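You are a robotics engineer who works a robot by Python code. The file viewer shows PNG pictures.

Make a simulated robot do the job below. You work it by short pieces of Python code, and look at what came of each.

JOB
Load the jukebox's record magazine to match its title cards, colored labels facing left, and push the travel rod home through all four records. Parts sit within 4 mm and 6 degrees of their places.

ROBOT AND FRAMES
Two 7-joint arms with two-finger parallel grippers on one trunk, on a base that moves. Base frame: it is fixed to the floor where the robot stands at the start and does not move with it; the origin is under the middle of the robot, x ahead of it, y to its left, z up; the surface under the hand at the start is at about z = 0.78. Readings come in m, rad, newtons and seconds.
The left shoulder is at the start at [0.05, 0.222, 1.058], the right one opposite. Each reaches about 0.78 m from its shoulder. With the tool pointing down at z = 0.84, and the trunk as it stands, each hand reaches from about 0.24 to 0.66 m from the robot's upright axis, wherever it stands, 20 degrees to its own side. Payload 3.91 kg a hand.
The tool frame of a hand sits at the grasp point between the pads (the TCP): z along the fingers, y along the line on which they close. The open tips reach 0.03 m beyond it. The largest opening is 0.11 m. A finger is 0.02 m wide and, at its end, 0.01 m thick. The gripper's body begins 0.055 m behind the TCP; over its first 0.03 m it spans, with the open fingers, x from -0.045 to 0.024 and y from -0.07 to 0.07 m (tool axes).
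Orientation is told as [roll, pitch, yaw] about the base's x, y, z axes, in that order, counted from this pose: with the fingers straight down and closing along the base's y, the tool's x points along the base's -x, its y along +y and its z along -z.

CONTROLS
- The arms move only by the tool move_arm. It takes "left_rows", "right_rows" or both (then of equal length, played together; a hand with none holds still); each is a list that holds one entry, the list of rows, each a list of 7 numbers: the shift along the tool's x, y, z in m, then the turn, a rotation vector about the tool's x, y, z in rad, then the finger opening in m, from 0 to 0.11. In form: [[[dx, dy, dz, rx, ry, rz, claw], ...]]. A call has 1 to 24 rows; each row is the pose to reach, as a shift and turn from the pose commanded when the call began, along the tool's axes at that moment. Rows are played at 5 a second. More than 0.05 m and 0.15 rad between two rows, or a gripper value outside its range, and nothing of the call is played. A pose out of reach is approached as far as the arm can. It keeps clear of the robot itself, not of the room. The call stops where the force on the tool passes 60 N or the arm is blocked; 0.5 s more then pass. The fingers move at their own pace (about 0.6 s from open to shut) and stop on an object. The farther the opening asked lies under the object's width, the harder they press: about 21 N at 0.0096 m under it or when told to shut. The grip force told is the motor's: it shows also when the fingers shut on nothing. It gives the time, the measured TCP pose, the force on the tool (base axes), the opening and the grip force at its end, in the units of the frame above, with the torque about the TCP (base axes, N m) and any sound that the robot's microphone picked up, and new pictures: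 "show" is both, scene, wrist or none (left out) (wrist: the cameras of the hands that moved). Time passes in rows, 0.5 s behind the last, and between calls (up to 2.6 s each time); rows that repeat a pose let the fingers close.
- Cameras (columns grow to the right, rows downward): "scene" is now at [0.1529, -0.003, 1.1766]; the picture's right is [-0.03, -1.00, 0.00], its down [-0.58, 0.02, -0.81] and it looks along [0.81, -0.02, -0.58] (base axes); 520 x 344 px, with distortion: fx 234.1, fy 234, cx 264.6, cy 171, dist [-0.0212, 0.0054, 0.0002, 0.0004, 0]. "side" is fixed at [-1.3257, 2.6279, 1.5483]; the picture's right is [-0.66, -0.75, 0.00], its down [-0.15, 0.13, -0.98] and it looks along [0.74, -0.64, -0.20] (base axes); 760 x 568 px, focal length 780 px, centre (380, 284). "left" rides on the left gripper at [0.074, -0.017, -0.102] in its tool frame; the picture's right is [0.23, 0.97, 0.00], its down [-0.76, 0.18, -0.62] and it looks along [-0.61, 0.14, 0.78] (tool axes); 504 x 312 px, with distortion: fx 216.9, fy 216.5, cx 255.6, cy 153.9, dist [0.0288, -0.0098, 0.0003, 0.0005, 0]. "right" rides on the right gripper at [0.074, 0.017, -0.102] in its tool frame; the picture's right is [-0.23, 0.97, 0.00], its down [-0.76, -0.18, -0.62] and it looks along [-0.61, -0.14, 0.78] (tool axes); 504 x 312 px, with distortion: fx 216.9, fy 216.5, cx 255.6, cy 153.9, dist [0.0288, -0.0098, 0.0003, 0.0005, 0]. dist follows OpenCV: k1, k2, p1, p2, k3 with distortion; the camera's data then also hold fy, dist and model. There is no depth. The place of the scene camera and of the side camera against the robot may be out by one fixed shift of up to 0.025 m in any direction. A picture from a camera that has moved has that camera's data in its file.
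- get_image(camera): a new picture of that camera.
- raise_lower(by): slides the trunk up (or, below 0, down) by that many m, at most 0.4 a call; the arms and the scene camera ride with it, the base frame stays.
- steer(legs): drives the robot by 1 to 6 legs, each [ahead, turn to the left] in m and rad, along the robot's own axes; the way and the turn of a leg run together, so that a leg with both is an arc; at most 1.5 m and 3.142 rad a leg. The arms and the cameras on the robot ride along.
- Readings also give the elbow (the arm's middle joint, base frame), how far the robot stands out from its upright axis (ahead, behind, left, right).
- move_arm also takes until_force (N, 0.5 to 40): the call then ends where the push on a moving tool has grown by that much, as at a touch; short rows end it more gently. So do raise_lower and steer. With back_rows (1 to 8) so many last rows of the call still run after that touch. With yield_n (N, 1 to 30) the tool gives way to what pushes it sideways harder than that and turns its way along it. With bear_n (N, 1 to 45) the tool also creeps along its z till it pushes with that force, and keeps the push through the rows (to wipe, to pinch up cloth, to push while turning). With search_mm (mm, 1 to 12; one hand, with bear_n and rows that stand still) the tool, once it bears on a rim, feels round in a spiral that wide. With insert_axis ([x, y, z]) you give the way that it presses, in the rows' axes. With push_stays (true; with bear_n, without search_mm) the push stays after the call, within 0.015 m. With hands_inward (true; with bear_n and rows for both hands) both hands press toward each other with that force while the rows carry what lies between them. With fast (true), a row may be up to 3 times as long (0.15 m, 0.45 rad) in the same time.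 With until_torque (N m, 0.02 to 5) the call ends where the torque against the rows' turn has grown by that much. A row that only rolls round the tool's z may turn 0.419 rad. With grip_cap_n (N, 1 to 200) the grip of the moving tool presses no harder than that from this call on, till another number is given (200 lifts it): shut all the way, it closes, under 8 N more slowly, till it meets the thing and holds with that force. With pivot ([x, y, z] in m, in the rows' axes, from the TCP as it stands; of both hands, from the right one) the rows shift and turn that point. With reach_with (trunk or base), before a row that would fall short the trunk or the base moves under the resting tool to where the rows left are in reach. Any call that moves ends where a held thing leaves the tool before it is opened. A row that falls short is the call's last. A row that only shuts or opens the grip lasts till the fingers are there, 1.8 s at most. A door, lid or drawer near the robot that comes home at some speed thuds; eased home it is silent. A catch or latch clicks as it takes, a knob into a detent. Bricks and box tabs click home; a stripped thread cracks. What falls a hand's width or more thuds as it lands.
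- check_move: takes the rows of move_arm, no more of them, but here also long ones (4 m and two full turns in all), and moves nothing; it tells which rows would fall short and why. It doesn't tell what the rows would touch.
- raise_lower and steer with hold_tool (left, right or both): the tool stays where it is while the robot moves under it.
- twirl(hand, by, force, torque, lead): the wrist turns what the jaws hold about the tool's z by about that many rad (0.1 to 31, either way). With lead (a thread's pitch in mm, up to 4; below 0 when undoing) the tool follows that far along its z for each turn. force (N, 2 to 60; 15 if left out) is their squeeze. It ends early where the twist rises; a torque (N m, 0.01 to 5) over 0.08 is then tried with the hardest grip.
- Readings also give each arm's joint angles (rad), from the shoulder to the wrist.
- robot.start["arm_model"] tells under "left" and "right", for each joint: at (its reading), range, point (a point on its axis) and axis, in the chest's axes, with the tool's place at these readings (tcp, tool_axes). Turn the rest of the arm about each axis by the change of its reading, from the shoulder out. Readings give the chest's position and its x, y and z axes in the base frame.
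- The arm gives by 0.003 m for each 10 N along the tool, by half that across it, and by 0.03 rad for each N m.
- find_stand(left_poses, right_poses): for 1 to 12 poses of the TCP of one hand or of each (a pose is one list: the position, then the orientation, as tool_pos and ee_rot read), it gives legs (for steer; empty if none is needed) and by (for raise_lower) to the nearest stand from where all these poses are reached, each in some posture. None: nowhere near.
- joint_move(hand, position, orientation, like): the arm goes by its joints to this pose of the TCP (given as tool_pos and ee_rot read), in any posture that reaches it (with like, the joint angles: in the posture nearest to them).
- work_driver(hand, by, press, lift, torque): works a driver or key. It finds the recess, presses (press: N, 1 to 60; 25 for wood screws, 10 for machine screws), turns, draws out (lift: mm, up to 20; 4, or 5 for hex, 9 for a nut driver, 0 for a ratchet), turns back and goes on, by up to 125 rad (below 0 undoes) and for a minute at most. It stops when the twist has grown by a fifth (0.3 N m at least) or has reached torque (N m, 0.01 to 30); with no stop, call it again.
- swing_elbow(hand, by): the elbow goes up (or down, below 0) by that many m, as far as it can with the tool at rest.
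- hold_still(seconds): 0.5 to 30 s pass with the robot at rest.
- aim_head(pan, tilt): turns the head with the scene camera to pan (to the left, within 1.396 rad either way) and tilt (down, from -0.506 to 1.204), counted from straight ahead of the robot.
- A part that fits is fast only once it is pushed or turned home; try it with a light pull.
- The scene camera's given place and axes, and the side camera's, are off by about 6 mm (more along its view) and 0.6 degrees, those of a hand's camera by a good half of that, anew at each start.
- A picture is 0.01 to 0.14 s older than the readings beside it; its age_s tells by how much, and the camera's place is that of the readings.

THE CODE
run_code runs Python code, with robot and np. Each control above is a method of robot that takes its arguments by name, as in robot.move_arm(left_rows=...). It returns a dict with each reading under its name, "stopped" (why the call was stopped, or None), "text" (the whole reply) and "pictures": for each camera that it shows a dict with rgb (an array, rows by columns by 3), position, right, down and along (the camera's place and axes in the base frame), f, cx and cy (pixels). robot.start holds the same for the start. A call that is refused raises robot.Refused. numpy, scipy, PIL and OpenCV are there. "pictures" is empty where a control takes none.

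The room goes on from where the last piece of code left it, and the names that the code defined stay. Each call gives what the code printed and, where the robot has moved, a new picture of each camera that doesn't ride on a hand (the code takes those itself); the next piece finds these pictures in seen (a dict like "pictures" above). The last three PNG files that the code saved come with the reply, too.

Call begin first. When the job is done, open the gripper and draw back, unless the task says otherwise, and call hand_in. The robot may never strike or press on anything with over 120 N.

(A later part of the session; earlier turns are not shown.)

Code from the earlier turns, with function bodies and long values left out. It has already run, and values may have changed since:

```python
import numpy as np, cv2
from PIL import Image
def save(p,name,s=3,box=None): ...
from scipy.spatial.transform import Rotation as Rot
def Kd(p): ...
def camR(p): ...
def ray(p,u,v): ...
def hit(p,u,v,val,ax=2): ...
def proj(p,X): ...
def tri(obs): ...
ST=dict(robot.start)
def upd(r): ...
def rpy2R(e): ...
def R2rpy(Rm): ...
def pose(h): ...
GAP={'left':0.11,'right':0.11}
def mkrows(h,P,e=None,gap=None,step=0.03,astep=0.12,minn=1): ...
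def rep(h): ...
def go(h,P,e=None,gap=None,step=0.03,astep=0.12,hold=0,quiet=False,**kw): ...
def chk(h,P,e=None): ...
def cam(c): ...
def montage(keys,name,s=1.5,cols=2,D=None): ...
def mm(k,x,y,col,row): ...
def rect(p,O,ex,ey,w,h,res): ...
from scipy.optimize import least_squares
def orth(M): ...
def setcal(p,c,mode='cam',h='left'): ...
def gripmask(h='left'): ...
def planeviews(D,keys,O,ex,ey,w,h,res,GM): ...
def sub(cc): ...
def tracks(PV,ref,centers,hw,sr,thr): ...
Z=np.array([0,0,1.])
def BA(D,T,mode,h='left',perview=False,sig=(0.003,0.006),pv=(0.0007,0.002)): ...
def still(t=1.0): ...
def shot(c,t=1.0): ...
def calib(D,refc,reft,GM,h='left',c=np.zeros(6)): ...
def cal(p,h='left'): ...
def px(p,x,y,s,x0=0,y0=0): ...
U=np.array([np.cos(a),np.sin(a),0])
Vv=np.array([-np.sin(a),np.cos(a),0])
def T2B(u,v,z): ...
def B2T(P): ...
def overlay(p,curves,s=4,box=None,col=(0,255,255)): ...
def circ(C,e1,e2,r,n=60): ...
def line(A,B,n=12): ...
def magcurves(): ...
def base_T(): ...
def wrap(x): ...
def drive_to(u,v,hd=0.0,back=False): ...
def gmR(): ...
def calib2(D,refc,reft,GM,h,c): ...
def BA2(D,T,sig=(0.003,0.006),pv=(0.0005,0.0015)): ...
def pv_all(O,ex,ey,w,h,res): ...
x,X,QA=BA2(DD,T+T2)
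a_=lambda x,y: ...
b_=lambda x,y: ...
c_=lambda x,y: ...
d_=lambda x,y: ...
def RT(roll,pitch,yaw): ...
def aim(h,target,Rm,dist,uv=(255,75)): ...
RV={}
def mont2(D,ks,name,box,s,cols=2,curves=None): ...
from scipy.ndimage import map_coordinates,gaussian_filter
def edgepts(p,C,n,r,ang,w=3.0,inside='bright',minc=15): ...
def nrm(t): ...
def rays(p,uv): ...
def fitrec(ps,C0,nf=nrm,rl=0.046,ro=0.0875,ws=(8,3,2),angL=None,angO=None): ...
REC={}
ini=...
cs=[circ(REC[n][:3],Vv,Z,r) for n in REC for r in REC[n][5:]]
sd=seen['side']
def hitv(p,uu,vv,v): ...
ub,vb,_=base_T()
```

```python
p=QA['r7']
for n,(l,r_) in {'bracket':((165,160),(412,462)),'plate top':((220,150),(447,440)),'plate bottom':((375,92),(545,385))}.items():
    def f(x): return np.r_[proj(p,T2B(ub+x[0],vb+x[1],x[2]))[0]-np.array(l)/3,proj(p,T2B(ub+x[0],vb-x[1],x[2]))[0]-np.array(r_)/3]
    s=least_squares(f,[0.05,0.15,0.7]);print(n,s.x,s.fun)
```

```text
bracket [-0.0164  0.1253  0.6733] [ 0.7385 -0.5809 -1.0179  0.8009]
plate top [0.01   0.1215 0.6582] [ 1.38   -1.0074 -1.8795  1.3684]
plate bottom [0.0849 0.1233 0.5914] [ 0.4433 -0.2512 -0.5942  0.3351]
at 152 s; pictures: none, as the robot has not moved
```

```python
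r=upd(robot.steer(legs=[[0.12,0]]));print(r['stopped'],base_T(),ST['chest position'])
RECv={'blue':0.3447,'green':-0.0358,'red':-0.2256,'yellow':-0.4163}
for h,n,yw in [('left','blue',np.pi/2),('left','blue',-np.pi/2),('left','green',np.pi/2),('left','green',-np.pi/2),('right','green',-np.pi/2),('right','red',-np.pi/2),('right','yellow',-np.pi/2),('right','yellow',np.pi/2)]:
    for z in(0.961,1.04):
        print(h,n,yw,z,chk(h,T2B(0.28,RECv[n],z),RT(0,0,yw)))
print(ST['left_joint angles'],ST['right_joint angles'])
```

```text
stopped in leg 1: the robot was blocked (the scanner: something stands in the base's way); the commanded pose is now the measured one (np.float64(-0.3181748147120015), np.float64(-0.028282047744158715), 0.0040000000000000036) [0.2199, 0.1384, 1.1754]
left blue 1.5707963267948966 0.961 every row is in reach
left blue 1.5707963267948966 1.04 every row is in reach
left blue -1.5707963267948966 0.961 every row is in reach
left blue -1.5707963267948966 1.04 every row is in reach
left green 1.5707963267948966 0.961 left hand would fall short: row 11 (row 11: the arm is stretched; short by 0.014 m and 0.052 rad; no clear posture reaches the last pose from here; it does with the base 0.1 m ahead and 0.0 to the left; it does with the tool turned by [0.035, -0.524, 0.0] rad about the base axes; with reach_with the robot looks for a place from which the rows are in reach)
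left green 1.5707963267948966 1.04 left hand would fall short: row 11 (row 11: the arm is stretched; short by 0.016 m and 0.07 rad; no clear posture reaches the last pose from here; it does with the base 0.1 m ahead and 0.0 to the left; it does with the tool turned by [0.035, -0.524, 0.0] rad about the base axes; with reach_with the robot looks for a place from which the rows are in reach)
left green -1.5707963267948966 0.961 left hand would fall short: row 11 (row 11: the arm is stretched; short by 0.014 m and 0.052 rad; no clear posture reaches the last pose from here; it does with the base 0.1 m ahead and 0.0 to the left; it does with the tool turned by [0.035, -0.524, 0.0] rad about the base axes; with reach_with the robot looks for a place from which the rows are in reach)
left green -1.5707963267948966 1.04 left hand would fall short: row 11 (row 11: the arm is stretched; short by 0.016 m and 0.07 rad; no clear posture reaches the last pose from here; it does with the base 0.1 m ahead and 0.0 to the left; it does with the tool turned by [0.035, -0.524, 0.0] rad about the base axes; with reach_with the robot looks for a place from which the rows are in reach)
right green -1.5707963267948966 0.961 every row is in reach
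right green -1.5707963267948966 1.04 every row is in reach
right red -1.5707963267948966 0.961 every row is in reach
right red -1.5707963267948966 1.04 every row is in reach
right yellow -1.5707963267948966 0.961 every row is in reach
right yellow -1.5707963267948966 1.04 every row is in reach
right yellow 1.5707963267948966 0.961 right hand would fall short: row 4, 5, 6, 7, 8, 9, 10, 11 (row 4: joint 7 at its end (1 is at the shoulder); short by 0.009 m and 0.052 rad; another posture of the arm reaches the last pose; with reach_with the robot looks for a place from which the rows are in reach)
right yellow 1.5707963267948966 1.04 right hand would fall short: row 4, 5, 6, 7, 8, 9, 10, 11 (row 4: joint 7 at its end (1 is at the shoulder); short by 0.008 m and 0.052 rad; another posture of the arm reaches the last pose; with reach_with the robot looks for a place from which the rows are in reach)
[1.911, 1.058, -1.644, 2.032, 1.822, -1.696, 0.981] [1.614, 1.129, -1.276, 2.009, -1.405, 1.861, -2.229]
at 157 s; pictures: scene, side
```

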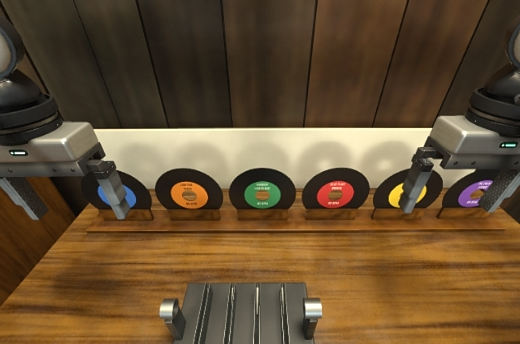

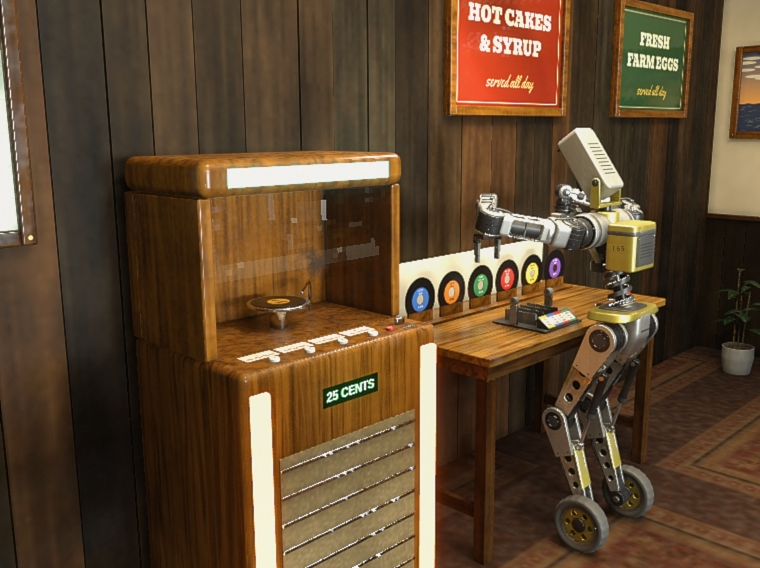

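```python
go('left',T2B(0.16,0.33,1.06),RT(0,0,np.pi/2),gap=0.04)
go('left',T2B(0.28,0.3447,1.03),RT(0,0,np.pi/2))
p=cal(shot('left'));rep('left');print(ST['left_joint angles'],ST['chest position'])
def reccurves(C,n,r=0.0875):
    e1=np.cross(Z,n);e1/=np.linalg.norm(e1);e2=np.cross(n,e1)
    return [circ(C,e1,e2,r),circ(C,e1,e2,0.047),circ(C,e1,e2,0.019)]
Image.fromarray(overlay(p,reccurves(T2B(0.28,0.3447,0.886),U),4,(100,0,440,220))).save('a.png')
save(p,'b.png',4,(100,0,440,220))
```

```text
left t 159.7 pos [0.6725 0.5291 1.059 ] rot [0.005 0.003 1.652] F [0.3, -0.2, 0.5] T [0.0, 0.01, -0.02] gap 0.0403 grip 0.1 stopped None {}
left t 161.2 pos [0.7896 0.5521 1.0303] rot [-0.002 -0.001  1.638] F [0.2, -0.5, 0.1] T [0.0, 0.0, 0.03] gap 0.0403 grip 0.0 stopped None {}
left t 162.2 pos [0.7897 0.5523 1.0329] rot [-0.008 -0.006  1.639] F [0.7, 0.4, 0.0] T [0.0, 0.01, 0.02] gap 0.0403 grip 0.0 stopped None {}
[1.695, 0.562, -1.705, 0.632, 1.682, -1.607, 1.623] [0.2195, 0.139, 1.1768]
at 162 s; pictures: scene, side, a.png, b.png
```

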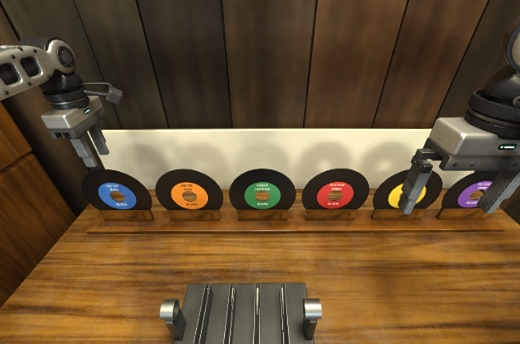

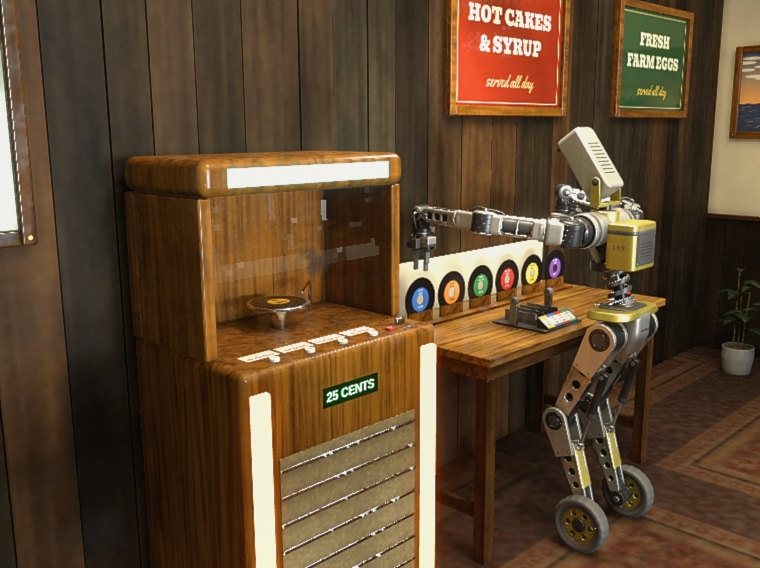

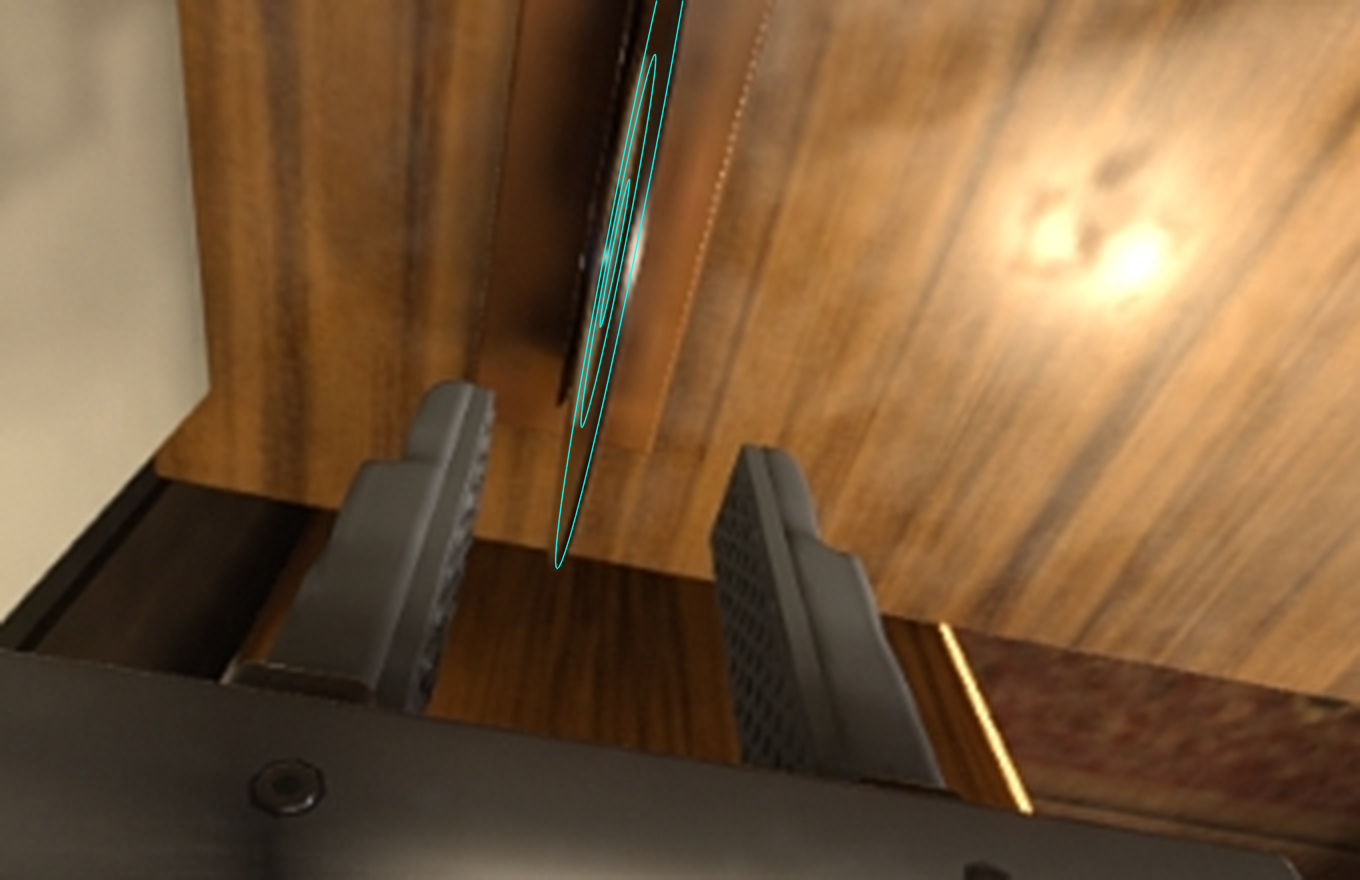

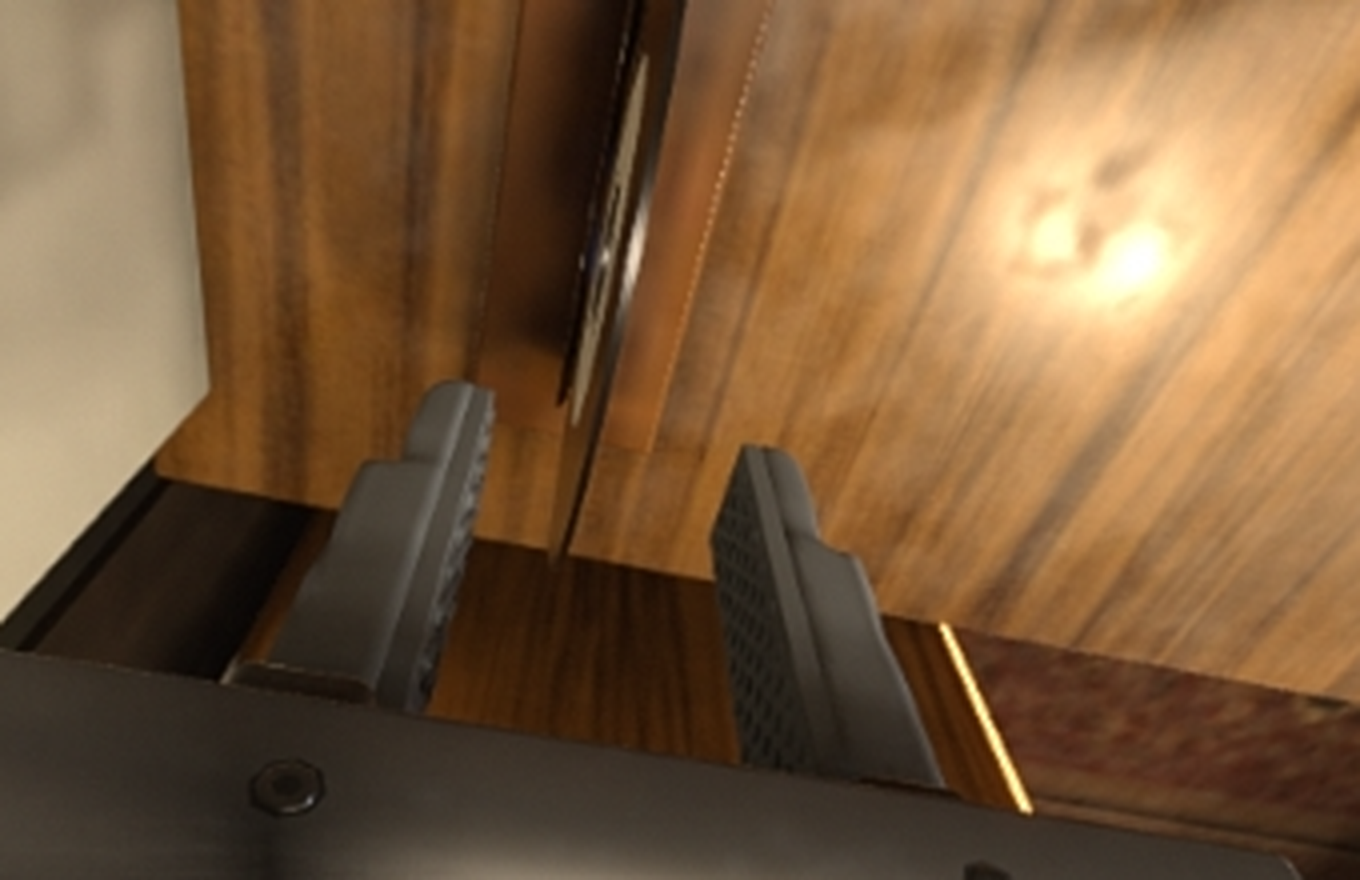

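```python
def err(h,P,Rm):
    p,R_=pose(h);d=np.array(P)-p
    w=Rot.from_matrix(Rm@R_.T).as_rotvec()
    return np.array([d@U,d@Vv,d[2]]),np.array([w@U,w@Vv,w[2]])
def fine(h,P,Rm,n=3,tol=0.0006,atol=0.005,**kw):
    for i in range(n):
        still(0.7);d,w=err(h,P,Rm)
        if np.abs(d).max()<tol and np.abs(w).max()<atol: break
        p,R_=pose(h)
        # damped correction
        Pm=p+0.8*(np.array(P)-p);Rt=Rot.from_rotvec(0.7*Rot.from_matrix(Rm@R_.T).as_rotvec()).as_matrix()@R_
        r=go(h,Pm,Rt,quiet=True,**kw)
        if r['stopped']: break
    else: still(0.7)
    d,w=err(h,P,Rm);print('fine err mm',(d*1000).round(1),'mrad',(w*1000).round(0),'F',ST[h+'_ft_force'])
Rp=RT(0,0,np.pi/2);Pg=T2B(0.281,0.3447,0.961)
go('left',Pg,Rp,gap=0.03,step=0.01,until_force=5)
fine('left',Pg,Rp)
p=cal(shot('left',0.5))
Image.fromarray(overlay(p,reccurves(T2B(0.281,0.3447,0.886),U),4,(100,0,440,220))).save('a.png')
save(p,'b.png',4,(100,0,440,220))
```

```text
left t 165.5 pos [0.7934 0.5511 0.9595] rot [-0.001  0.     1.638] F [0.0, -0.7, 0.1] T [0.01, -0.03, 0.01] gap 0.0299 grip 0.0 stopped None {}
fine err mm [ 1.2 -2.3  1. ] mrad [1. 3. 5.] F [-0.1, 0.1, -0.5]
at 171 s; pictures: scene, side, a.png, b.png
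```

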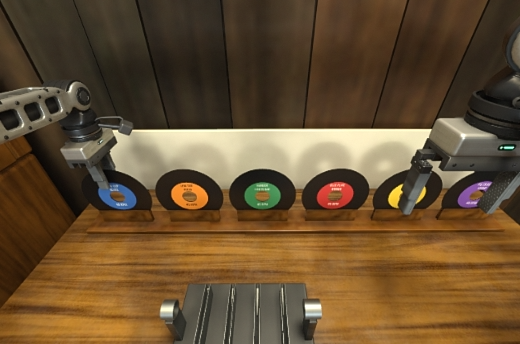

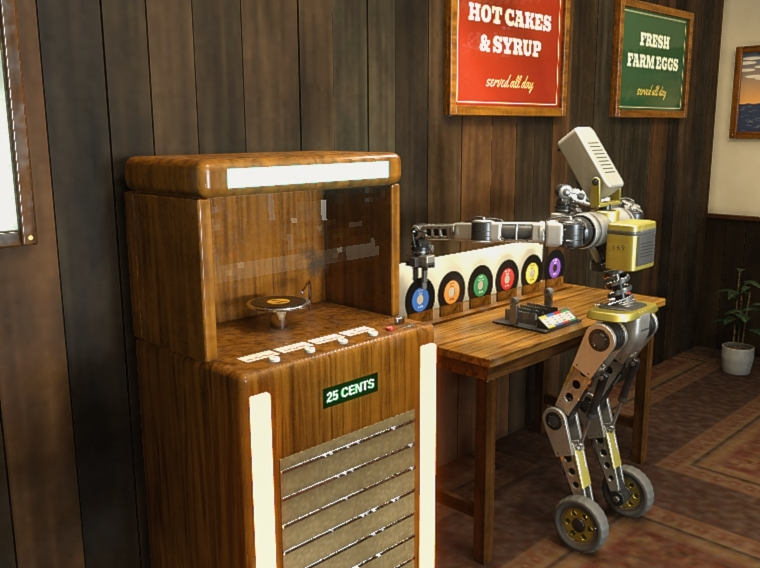

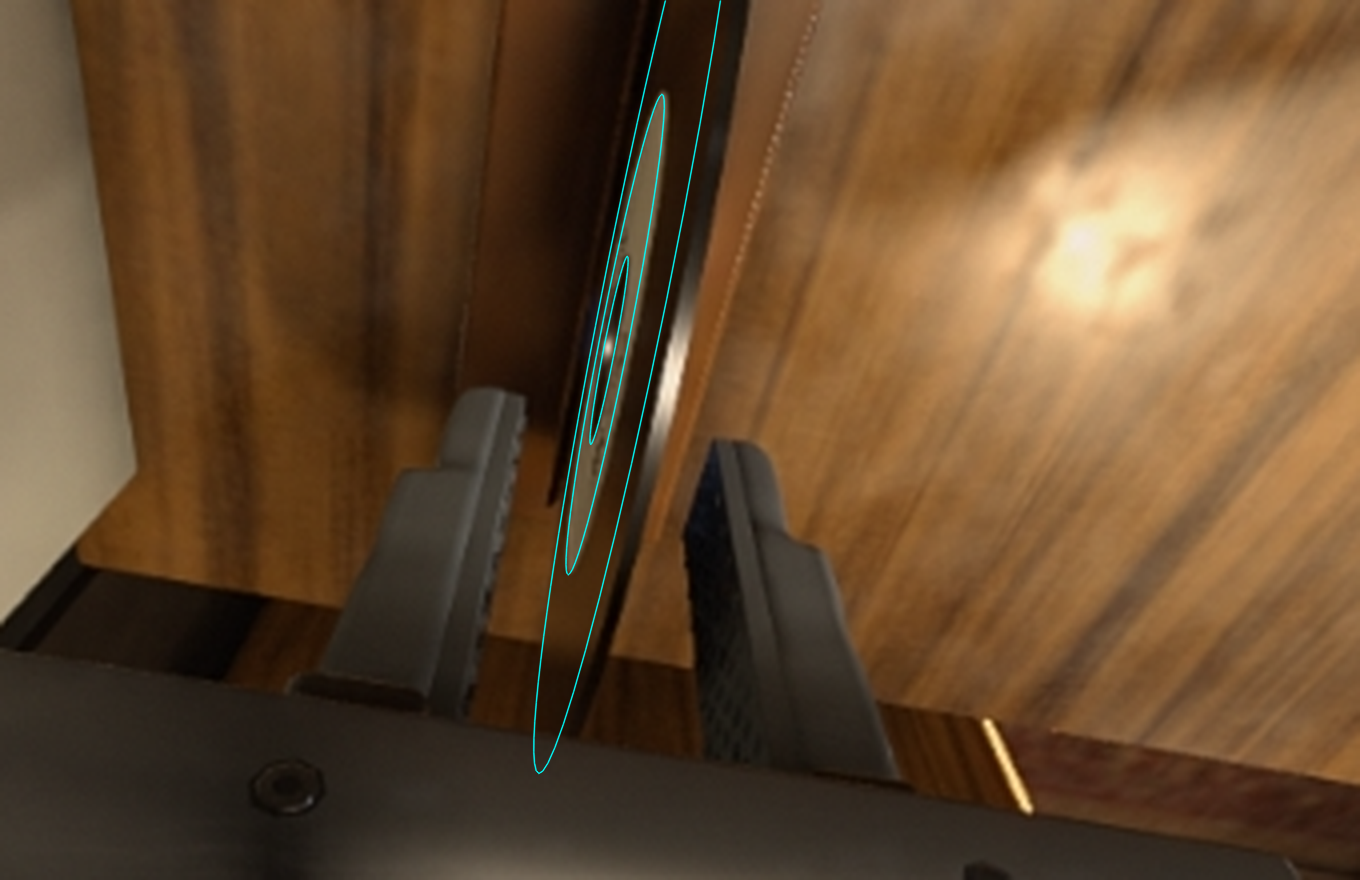

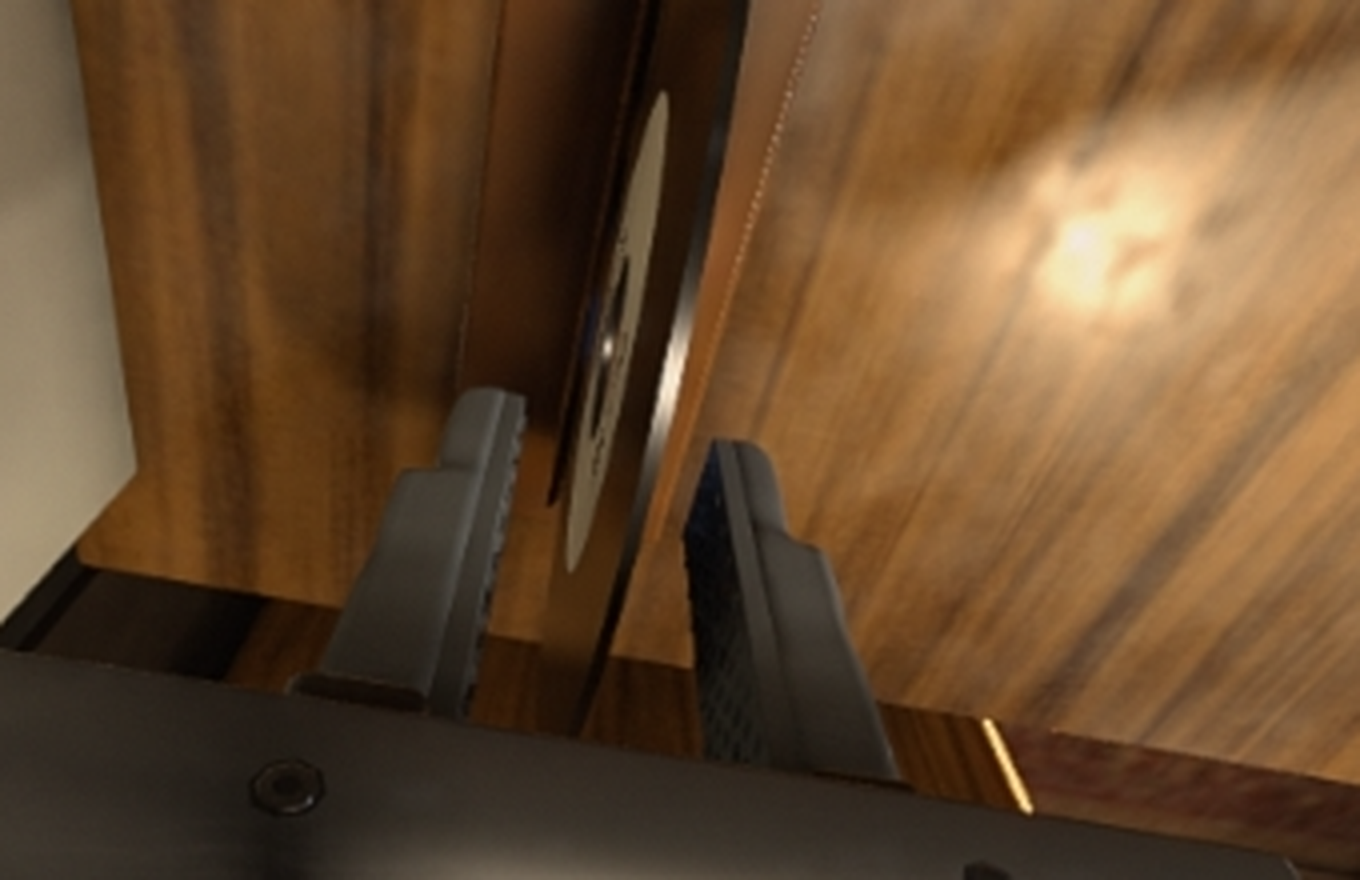

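```python
def grip(h,g,n=3,**kw):
    GAP[h]=g
    r=upd(robot.move_arm(**{h+'_rows':[[[0,0,0,0,0,0,g]]*n]},**kw));rep(h);return r
print(B2T(pose('left')[0]))
grip('left',0.008);grip('left',0.0,4)
still(0.7);rep('left')
def inhand(h,C):
    p,R_=pose(h);return R_.T@(C-p)
HOLD=inhand('left',T2B(0.2795,0.3447,0.886));print('record centre in tool',HOLD)
def rel(h,d,n=None,step=0.01,**kw):
    p,R_=pose(h);d=d[0]*U+d[1]*Vv+d[2]*Z
    return go(h,p+d,R_,step=step,**kw)
rel('left',(0,0,0.07),until_force=8)
p=cal(shot('left',0.7));rep('left')
P_,R_=pose('left')
Image.fromarray(overlay(p,reccurves(P_+R_@(HOLD+[0,-0.0015,0]),R_[:,1]),4,(100,0,440,220))).save('a.png')
```

```text
[0.2798 0.3471 0.96  ]
left t 171.5 pos [0.7906 0.5545 0.9601] rot [-0.003  0.001  1.639] F [-0.5, 0.0, -0.7] T [0.03, 0.02, -0.04] gap 0.008 grip 0.1 stopped None {}
left t 172.7 pos [0.7907 0.5545 0.96  ] rot [-0.003  0.001  1.639] F [0.6, 0.6, 0.3] T [0.01, 0.0, 0.01] gap 0.0014 grip 21.4 stopped None {}
left t 173.4 pos [0.7907 0.5545 0.96  ] rot [-0.003  0.001  1.639] F [0.4, 0.0, 1.1] T [0.02, -0.02, -0.01] gap 0.0014 grip 21.0 stopped None {}
record centre in tool [0.0022 0.0006 0.074 ]
left t 176.6 pos [0.7908 0.5544 1.0301] rot [-0.003  0.001  1.639] F [-0.3, 0.2, 0.0] T [-0.01, 0.04, 0.01] gap 0.0014 grip 20.8 stopped None {}
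left t 177.3 pos [0.7909 0.5542 1.03  ] rot [-0.003  0.001  1.639] F [0.9, -0.6, -0.9] T [0.0, 0.0, 0.0] gap 0.0014 grip 21.4 stopped None {}
at 177 s; pictures: scene, side, a.png
```

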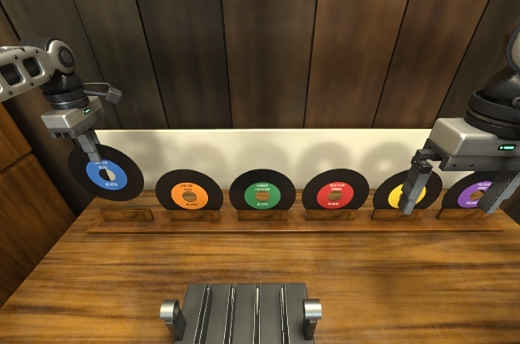

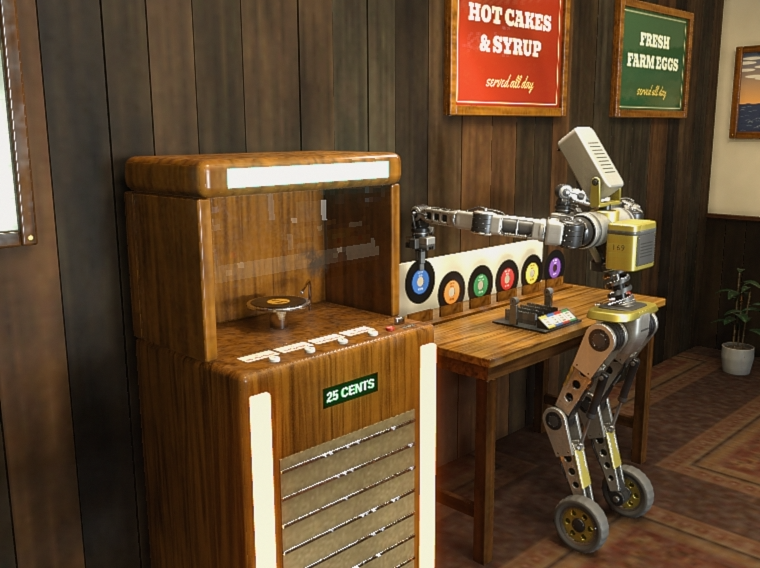

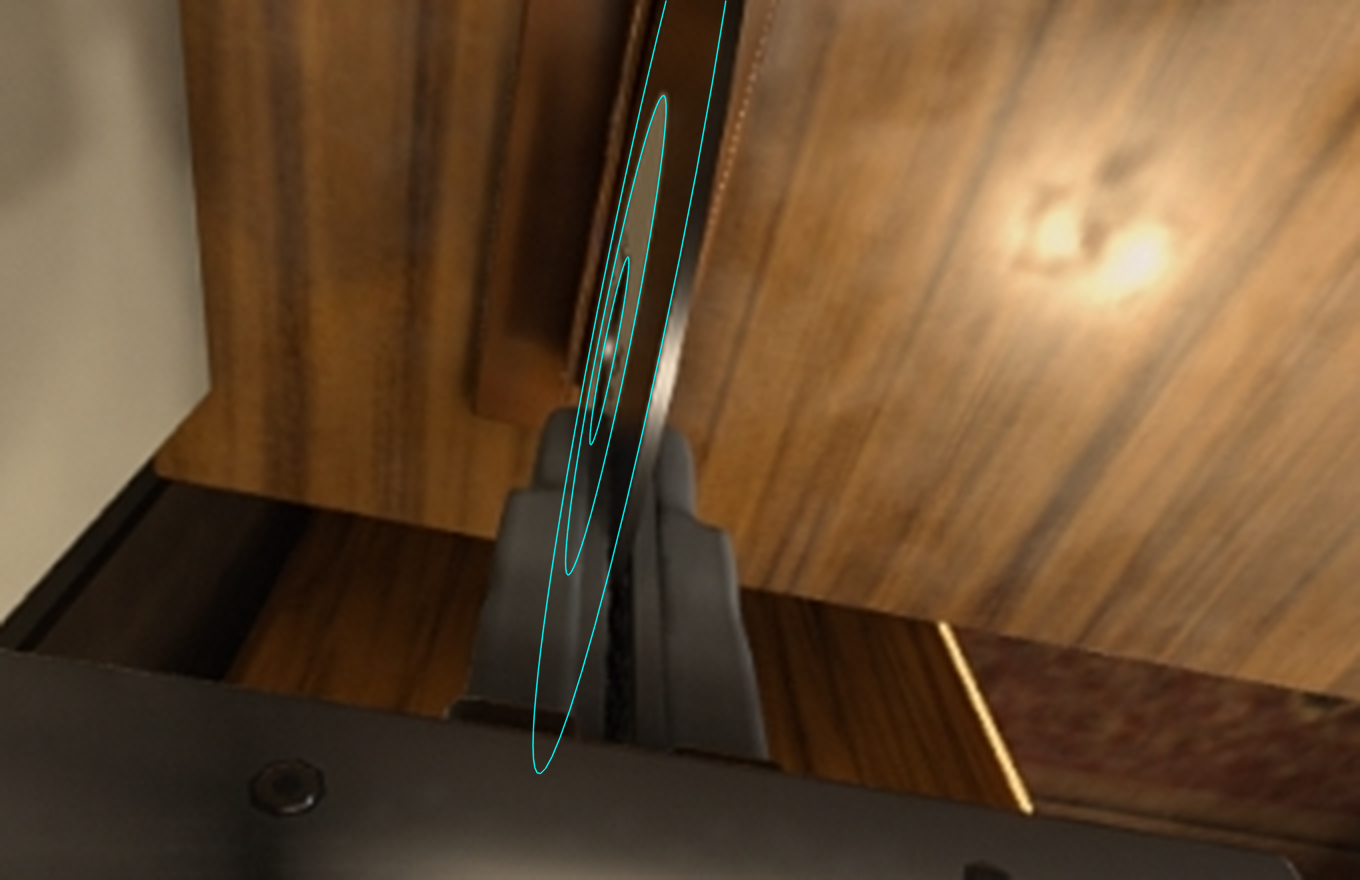

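```python
go('left',T2B(0.14,0.30,1.09),RT(0,0,np.pi/2),step=0.025)
R0p=RT(0,0,0)
print(chk('left',T2B(0.08,0.22,1.09),R0p))
go('left',T2B(0.08,0.22,1.09),R0p,step=0.02,astep=0.1)
print(chk('left',T2B(0.0,0.025,1.09),R0p));print(ST['left_joint angles'],ST['chest position'])
```

```text
left t 179.2 pos [0.6548 0.4973 1.092 ] rot [ 0.002 -0.004  1.646] F [-0.3, 0.2, -0.8] T [0.0, 0.02, -0.01] gap 0.0014 grip 21.3 stopped None {}
every row is in reach
left t 182.7 pos [0.6008 0.412  1.0896] rot [-0.008  0.003  0.071] F [0.0, -0.4, -0.5] T [0.0, 0.02, 0.01] gap 0.0014 grip 21.2 stopped None {}
every row is in reach
[1.873, 1.0, -1.592, 1.925, 1.813, -1.728, 0.934] [0.2195, 0.1389, 1.1767]
at 183 s; pictures: scene, side
```

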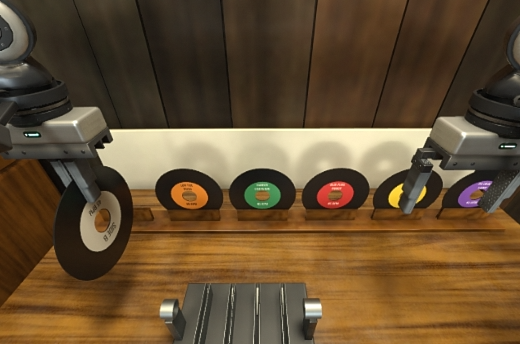

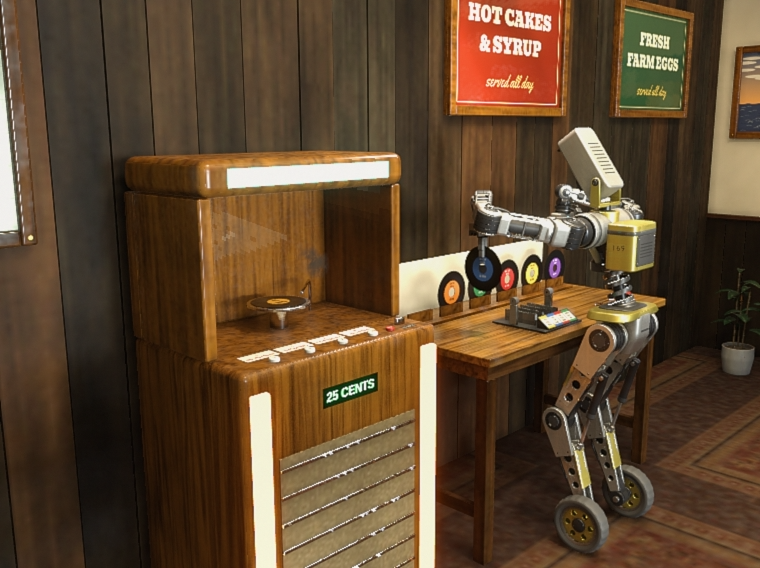

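```python
upd(robot.aim_head(pan=0.0,tilt=0.9))
SLOT={'yellow':0.075,'blue':0.025,'red':-0.025,'green':-0.075}
HOLD=np.array([0.0022,0.0003,0.074])
def tcpfor(C,Rm,hold): return C-Rm@hold
go('left',T2B(0.0,0.025,1.09),R0p,step=0.02)
Pt=tcpfor(T2B(0,0.025,0.932),R0p,HOLD)
go('left',Pt,R0p,step=0.015)
fine('left',Pt,R0p,n=2)
def heldinfo(h,hold):
    P_,R_=pose(h);C=P_+R_@hold;n=R_[:,1]
    e1=np.cross(Z,n);e1/=np.linalg.norm(e1);e2=np.cross(n,e1)
    if e2[2]<0:e2=-e2
    print('centre',B2T(C),'bottom',B2T(C-0.0875*e2),'normal',np.array([n@U,n@Vv,n[2]]))
    return C,n
p=cal(shot('left',0.5));C,n=heldinfo('left',HOLD)
Image.fromarray(overlay(p,magcurves()+reccurves(C-0.0015*n,n),4,(100,0,440,220))).save('a.png');save(p,'b.png',4,(100,0,440,220))
save(cam('scene'),'c.png',3)
```

```text
left t 186.6 pos [0.5353 0.2147 1.0889] rot [-0.001  0.     0.075] F [-0.2, 0.4, -0.5] T [0.03, -0.01, 0.02] gap 0.0014 grip 20.3 stopped None {}
left t 188.3 pos [0.5382 0.214  1.0066] rot [-0.001  0.     0.073] F [-0.5, 0.2, 0.0] T [0.05, 0.01, -0.01] gap 0.0014 grip 20.9 stopped None {}
fine err mm [ 1.1 -0.3  0.5] mrad [1. 1. 0.] F [0.2, -0.7, -1.1]
centre [-0.0011  0.0252  0.9315] bottom [-0.0011  0.0251  0.844 ] normal [ 0.     1.    -0.001]
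Traceback (most recent call last):
  File "code29", line 17, in <module>
    Image.fromarray(overlay(p,magcurves()+reccurves(C-0.0015*n,n),4,(100,0,440,220))).save('a.png');save(p,'b.png',4,(100,0,440,220))
                              ~~~~~~~~~^^
  File "code13", line 30, in magcurves
    for v in [h[1],h[1]-0.022,-h[1],-h[1]+0.022]: cs.append(circ(T2B(h[0],v,h[2]),U,Z,0.013))
                   ~~~~^~~~~~
TypeError: unsupported operand type(s) for -: 'str' and 'float'
at 192 s; pictures: scene, side
```

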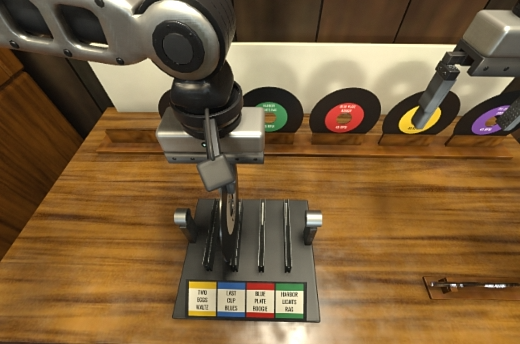

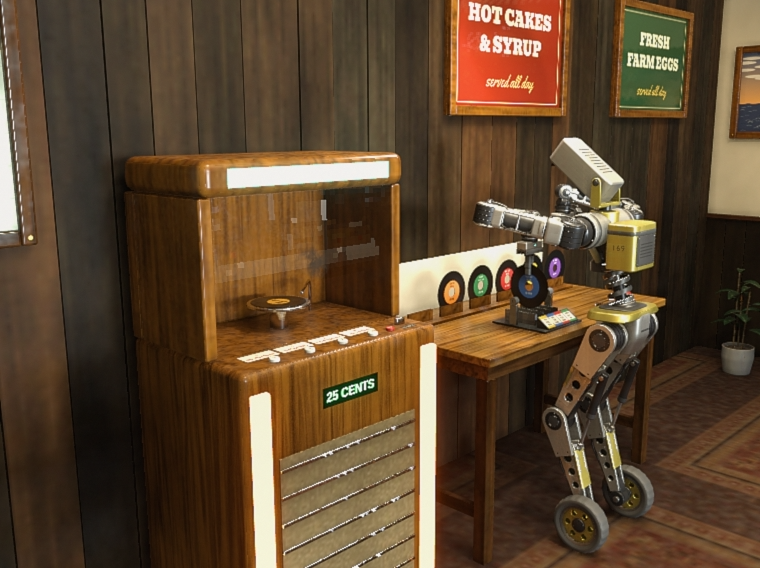

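```python
def magcurves():
    cs=[]
    for v in [-0.075,-0.025,0.025,0.075]:
        for s in(-1,1): cs.append(line(T2B(-0.07,v+s*0.0045,0.8375),T2B(0.07,v+s*0.0045,0.8375)))
    for v in [-0.105,-0.131,0.109,0.129]: cs.append(circ(T2B(0.0002,v,0.8854),U,Z,0.0145))
    return cs
Image.fromarray(overlay(p,magcurves()+reccurves(C-0.0015*n,n),4,(100,0,440,220))).save('a.png');save(p,'b.png',4,(100,0,440,220))
save(cam('scene'),'c.png',5,(140,150,360,330))
```

```text
at 192 s; pictures: a.png, b.png, c.png
```

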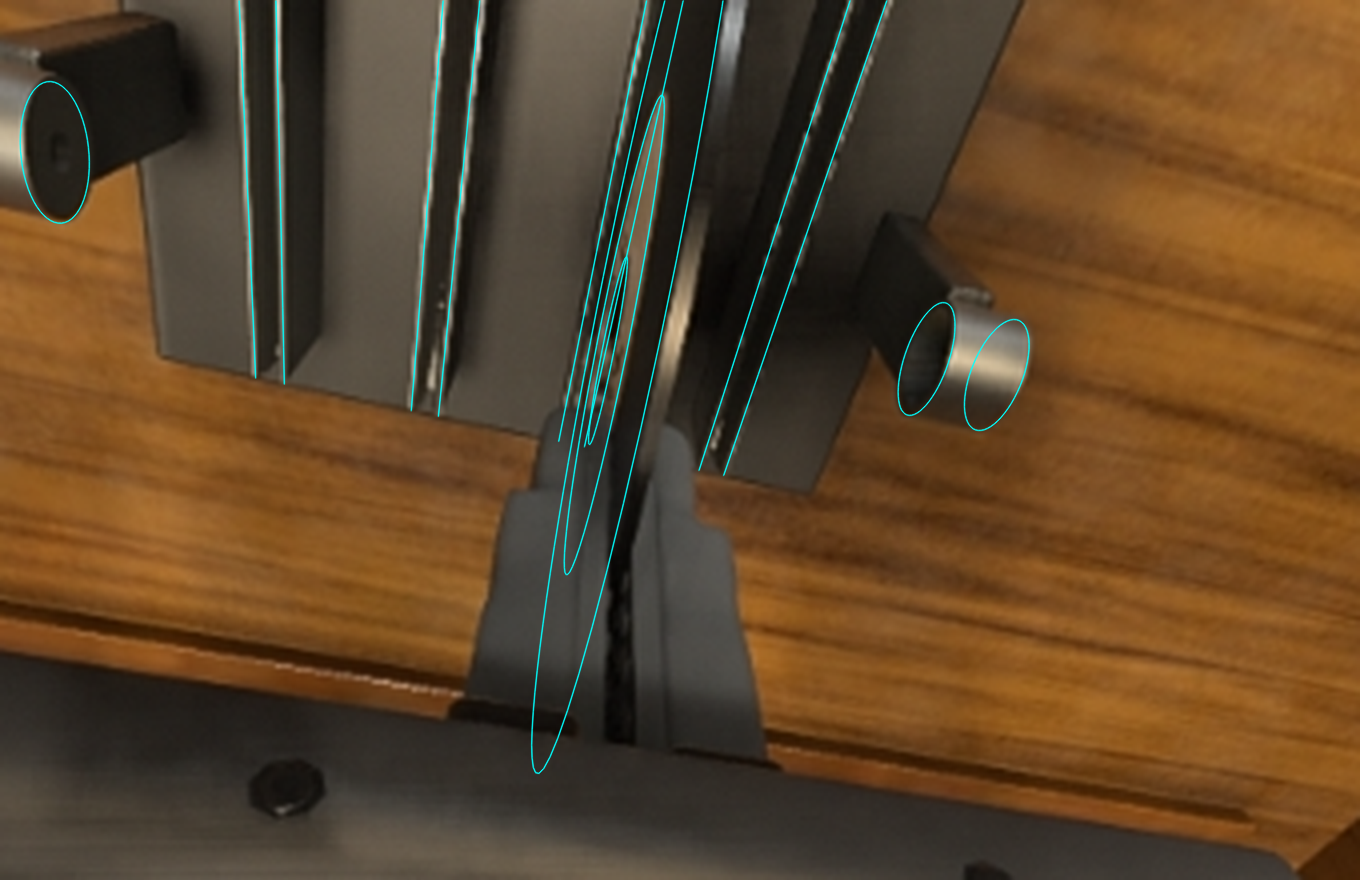

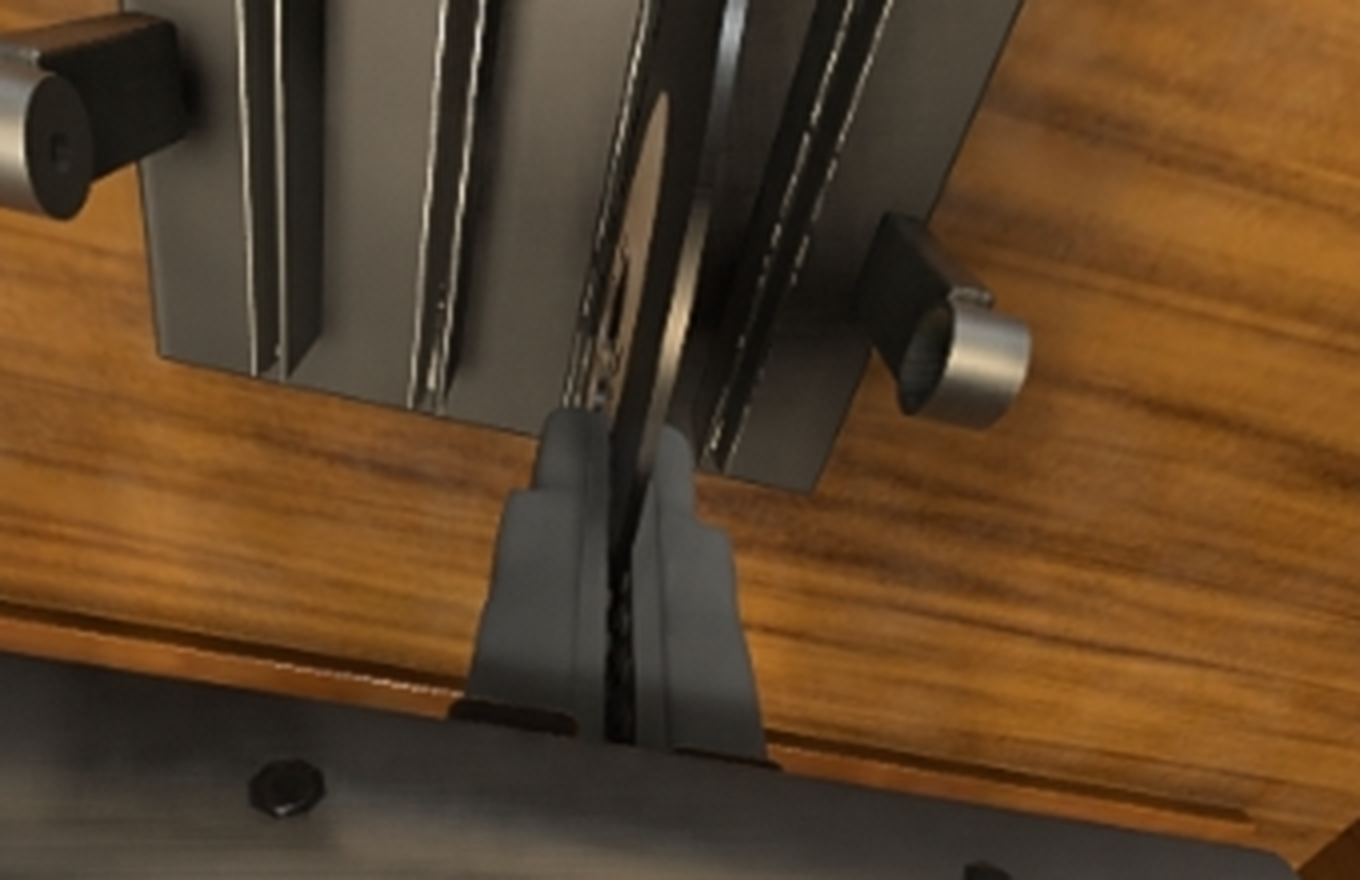

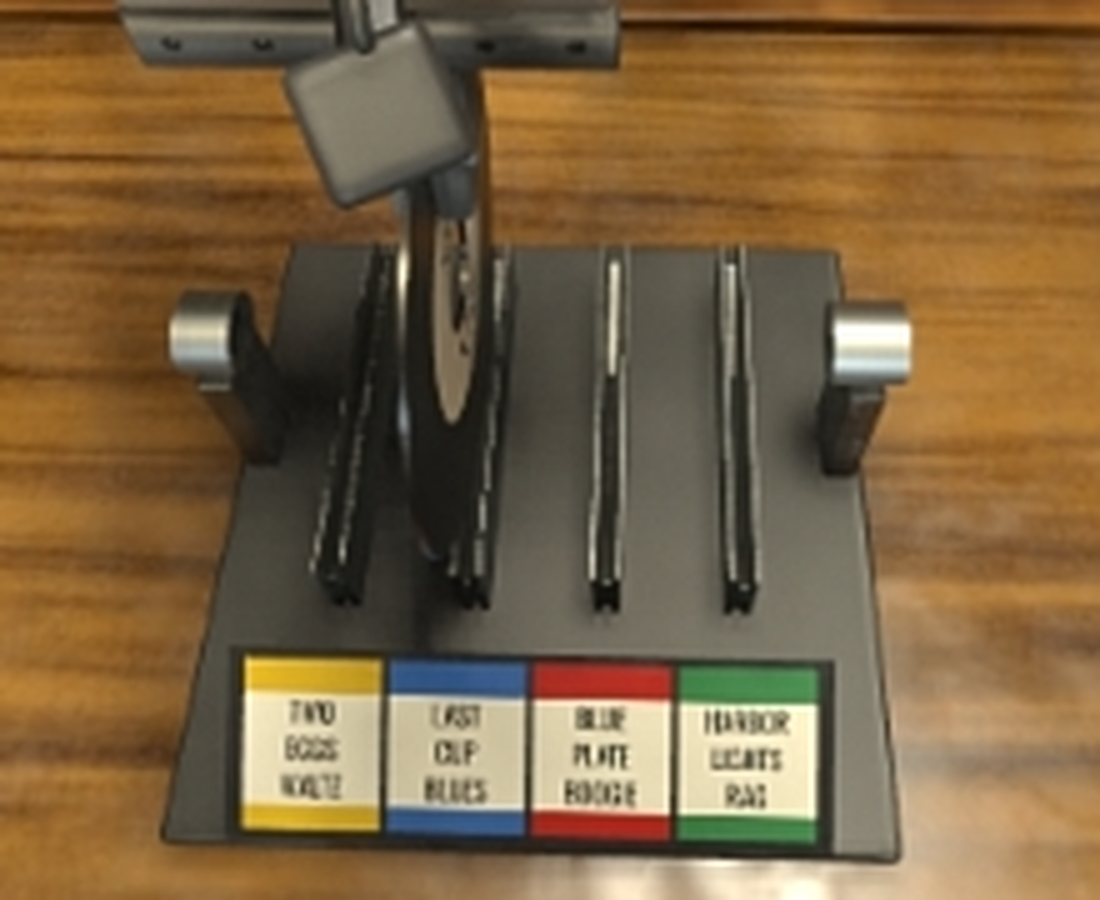

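```python
def lower(h,hold,v,Rm,zc,uf=4,step=0.003):
    r=go(h,tcpfor(T2B(0,v,zc),Rm,hold),Rm,step=step,until_force=uf,quiet=True)
    st=r['stopped'];still(0.7);rep(h);heldinfo(h,hold);return st
st=lower('left',HOLD,0.025,R0p,0.905)
if not st: st=lower('left',HOLD,0.025,R0p,0.890)
p=cal(shot('left',0.5));C,n=heldinfo('left',HOLD)
Image.fromarray(overlay(p,magcurves()+reccurves(C-0.0015*n,n),4,(100,0,440,220))).save('a.png')
```

```text
left t 194.8 pos [0.5387 0.2104 0.9791] rot [ 0.002 -0.001  0.072] F [-0.3, 0.6, -0.8] T [0.2, 0.05, 0.0] gap 0.0014 grip 21.2 stopped None {}
centre [0.0013 0.0226 0.9051] bottom [0.0013 0.0228 0.8176] normal [0.001 1.    0.002]
left t 197.2 pos [0.5365 0.214  0.9652] rot [-0.005  0.     0.072] F [-0.7, -1.1, 0.5] T [-0.14, -0.01, -0.02] gap 0.0014 grip 21.5 stopped None {}
centre [-0.0007  0.0259  0.8912] bottom [-0.0007  0.0254  0.8037] normal [ 0.001  1.    -0.005]
centre [-0.0007  0.0261  0.8912] bottom [-0.0007  0.0262  0.8037] normal [0.002 1.    0.001]
at 198 s; pictures: scene, side, a.png
```

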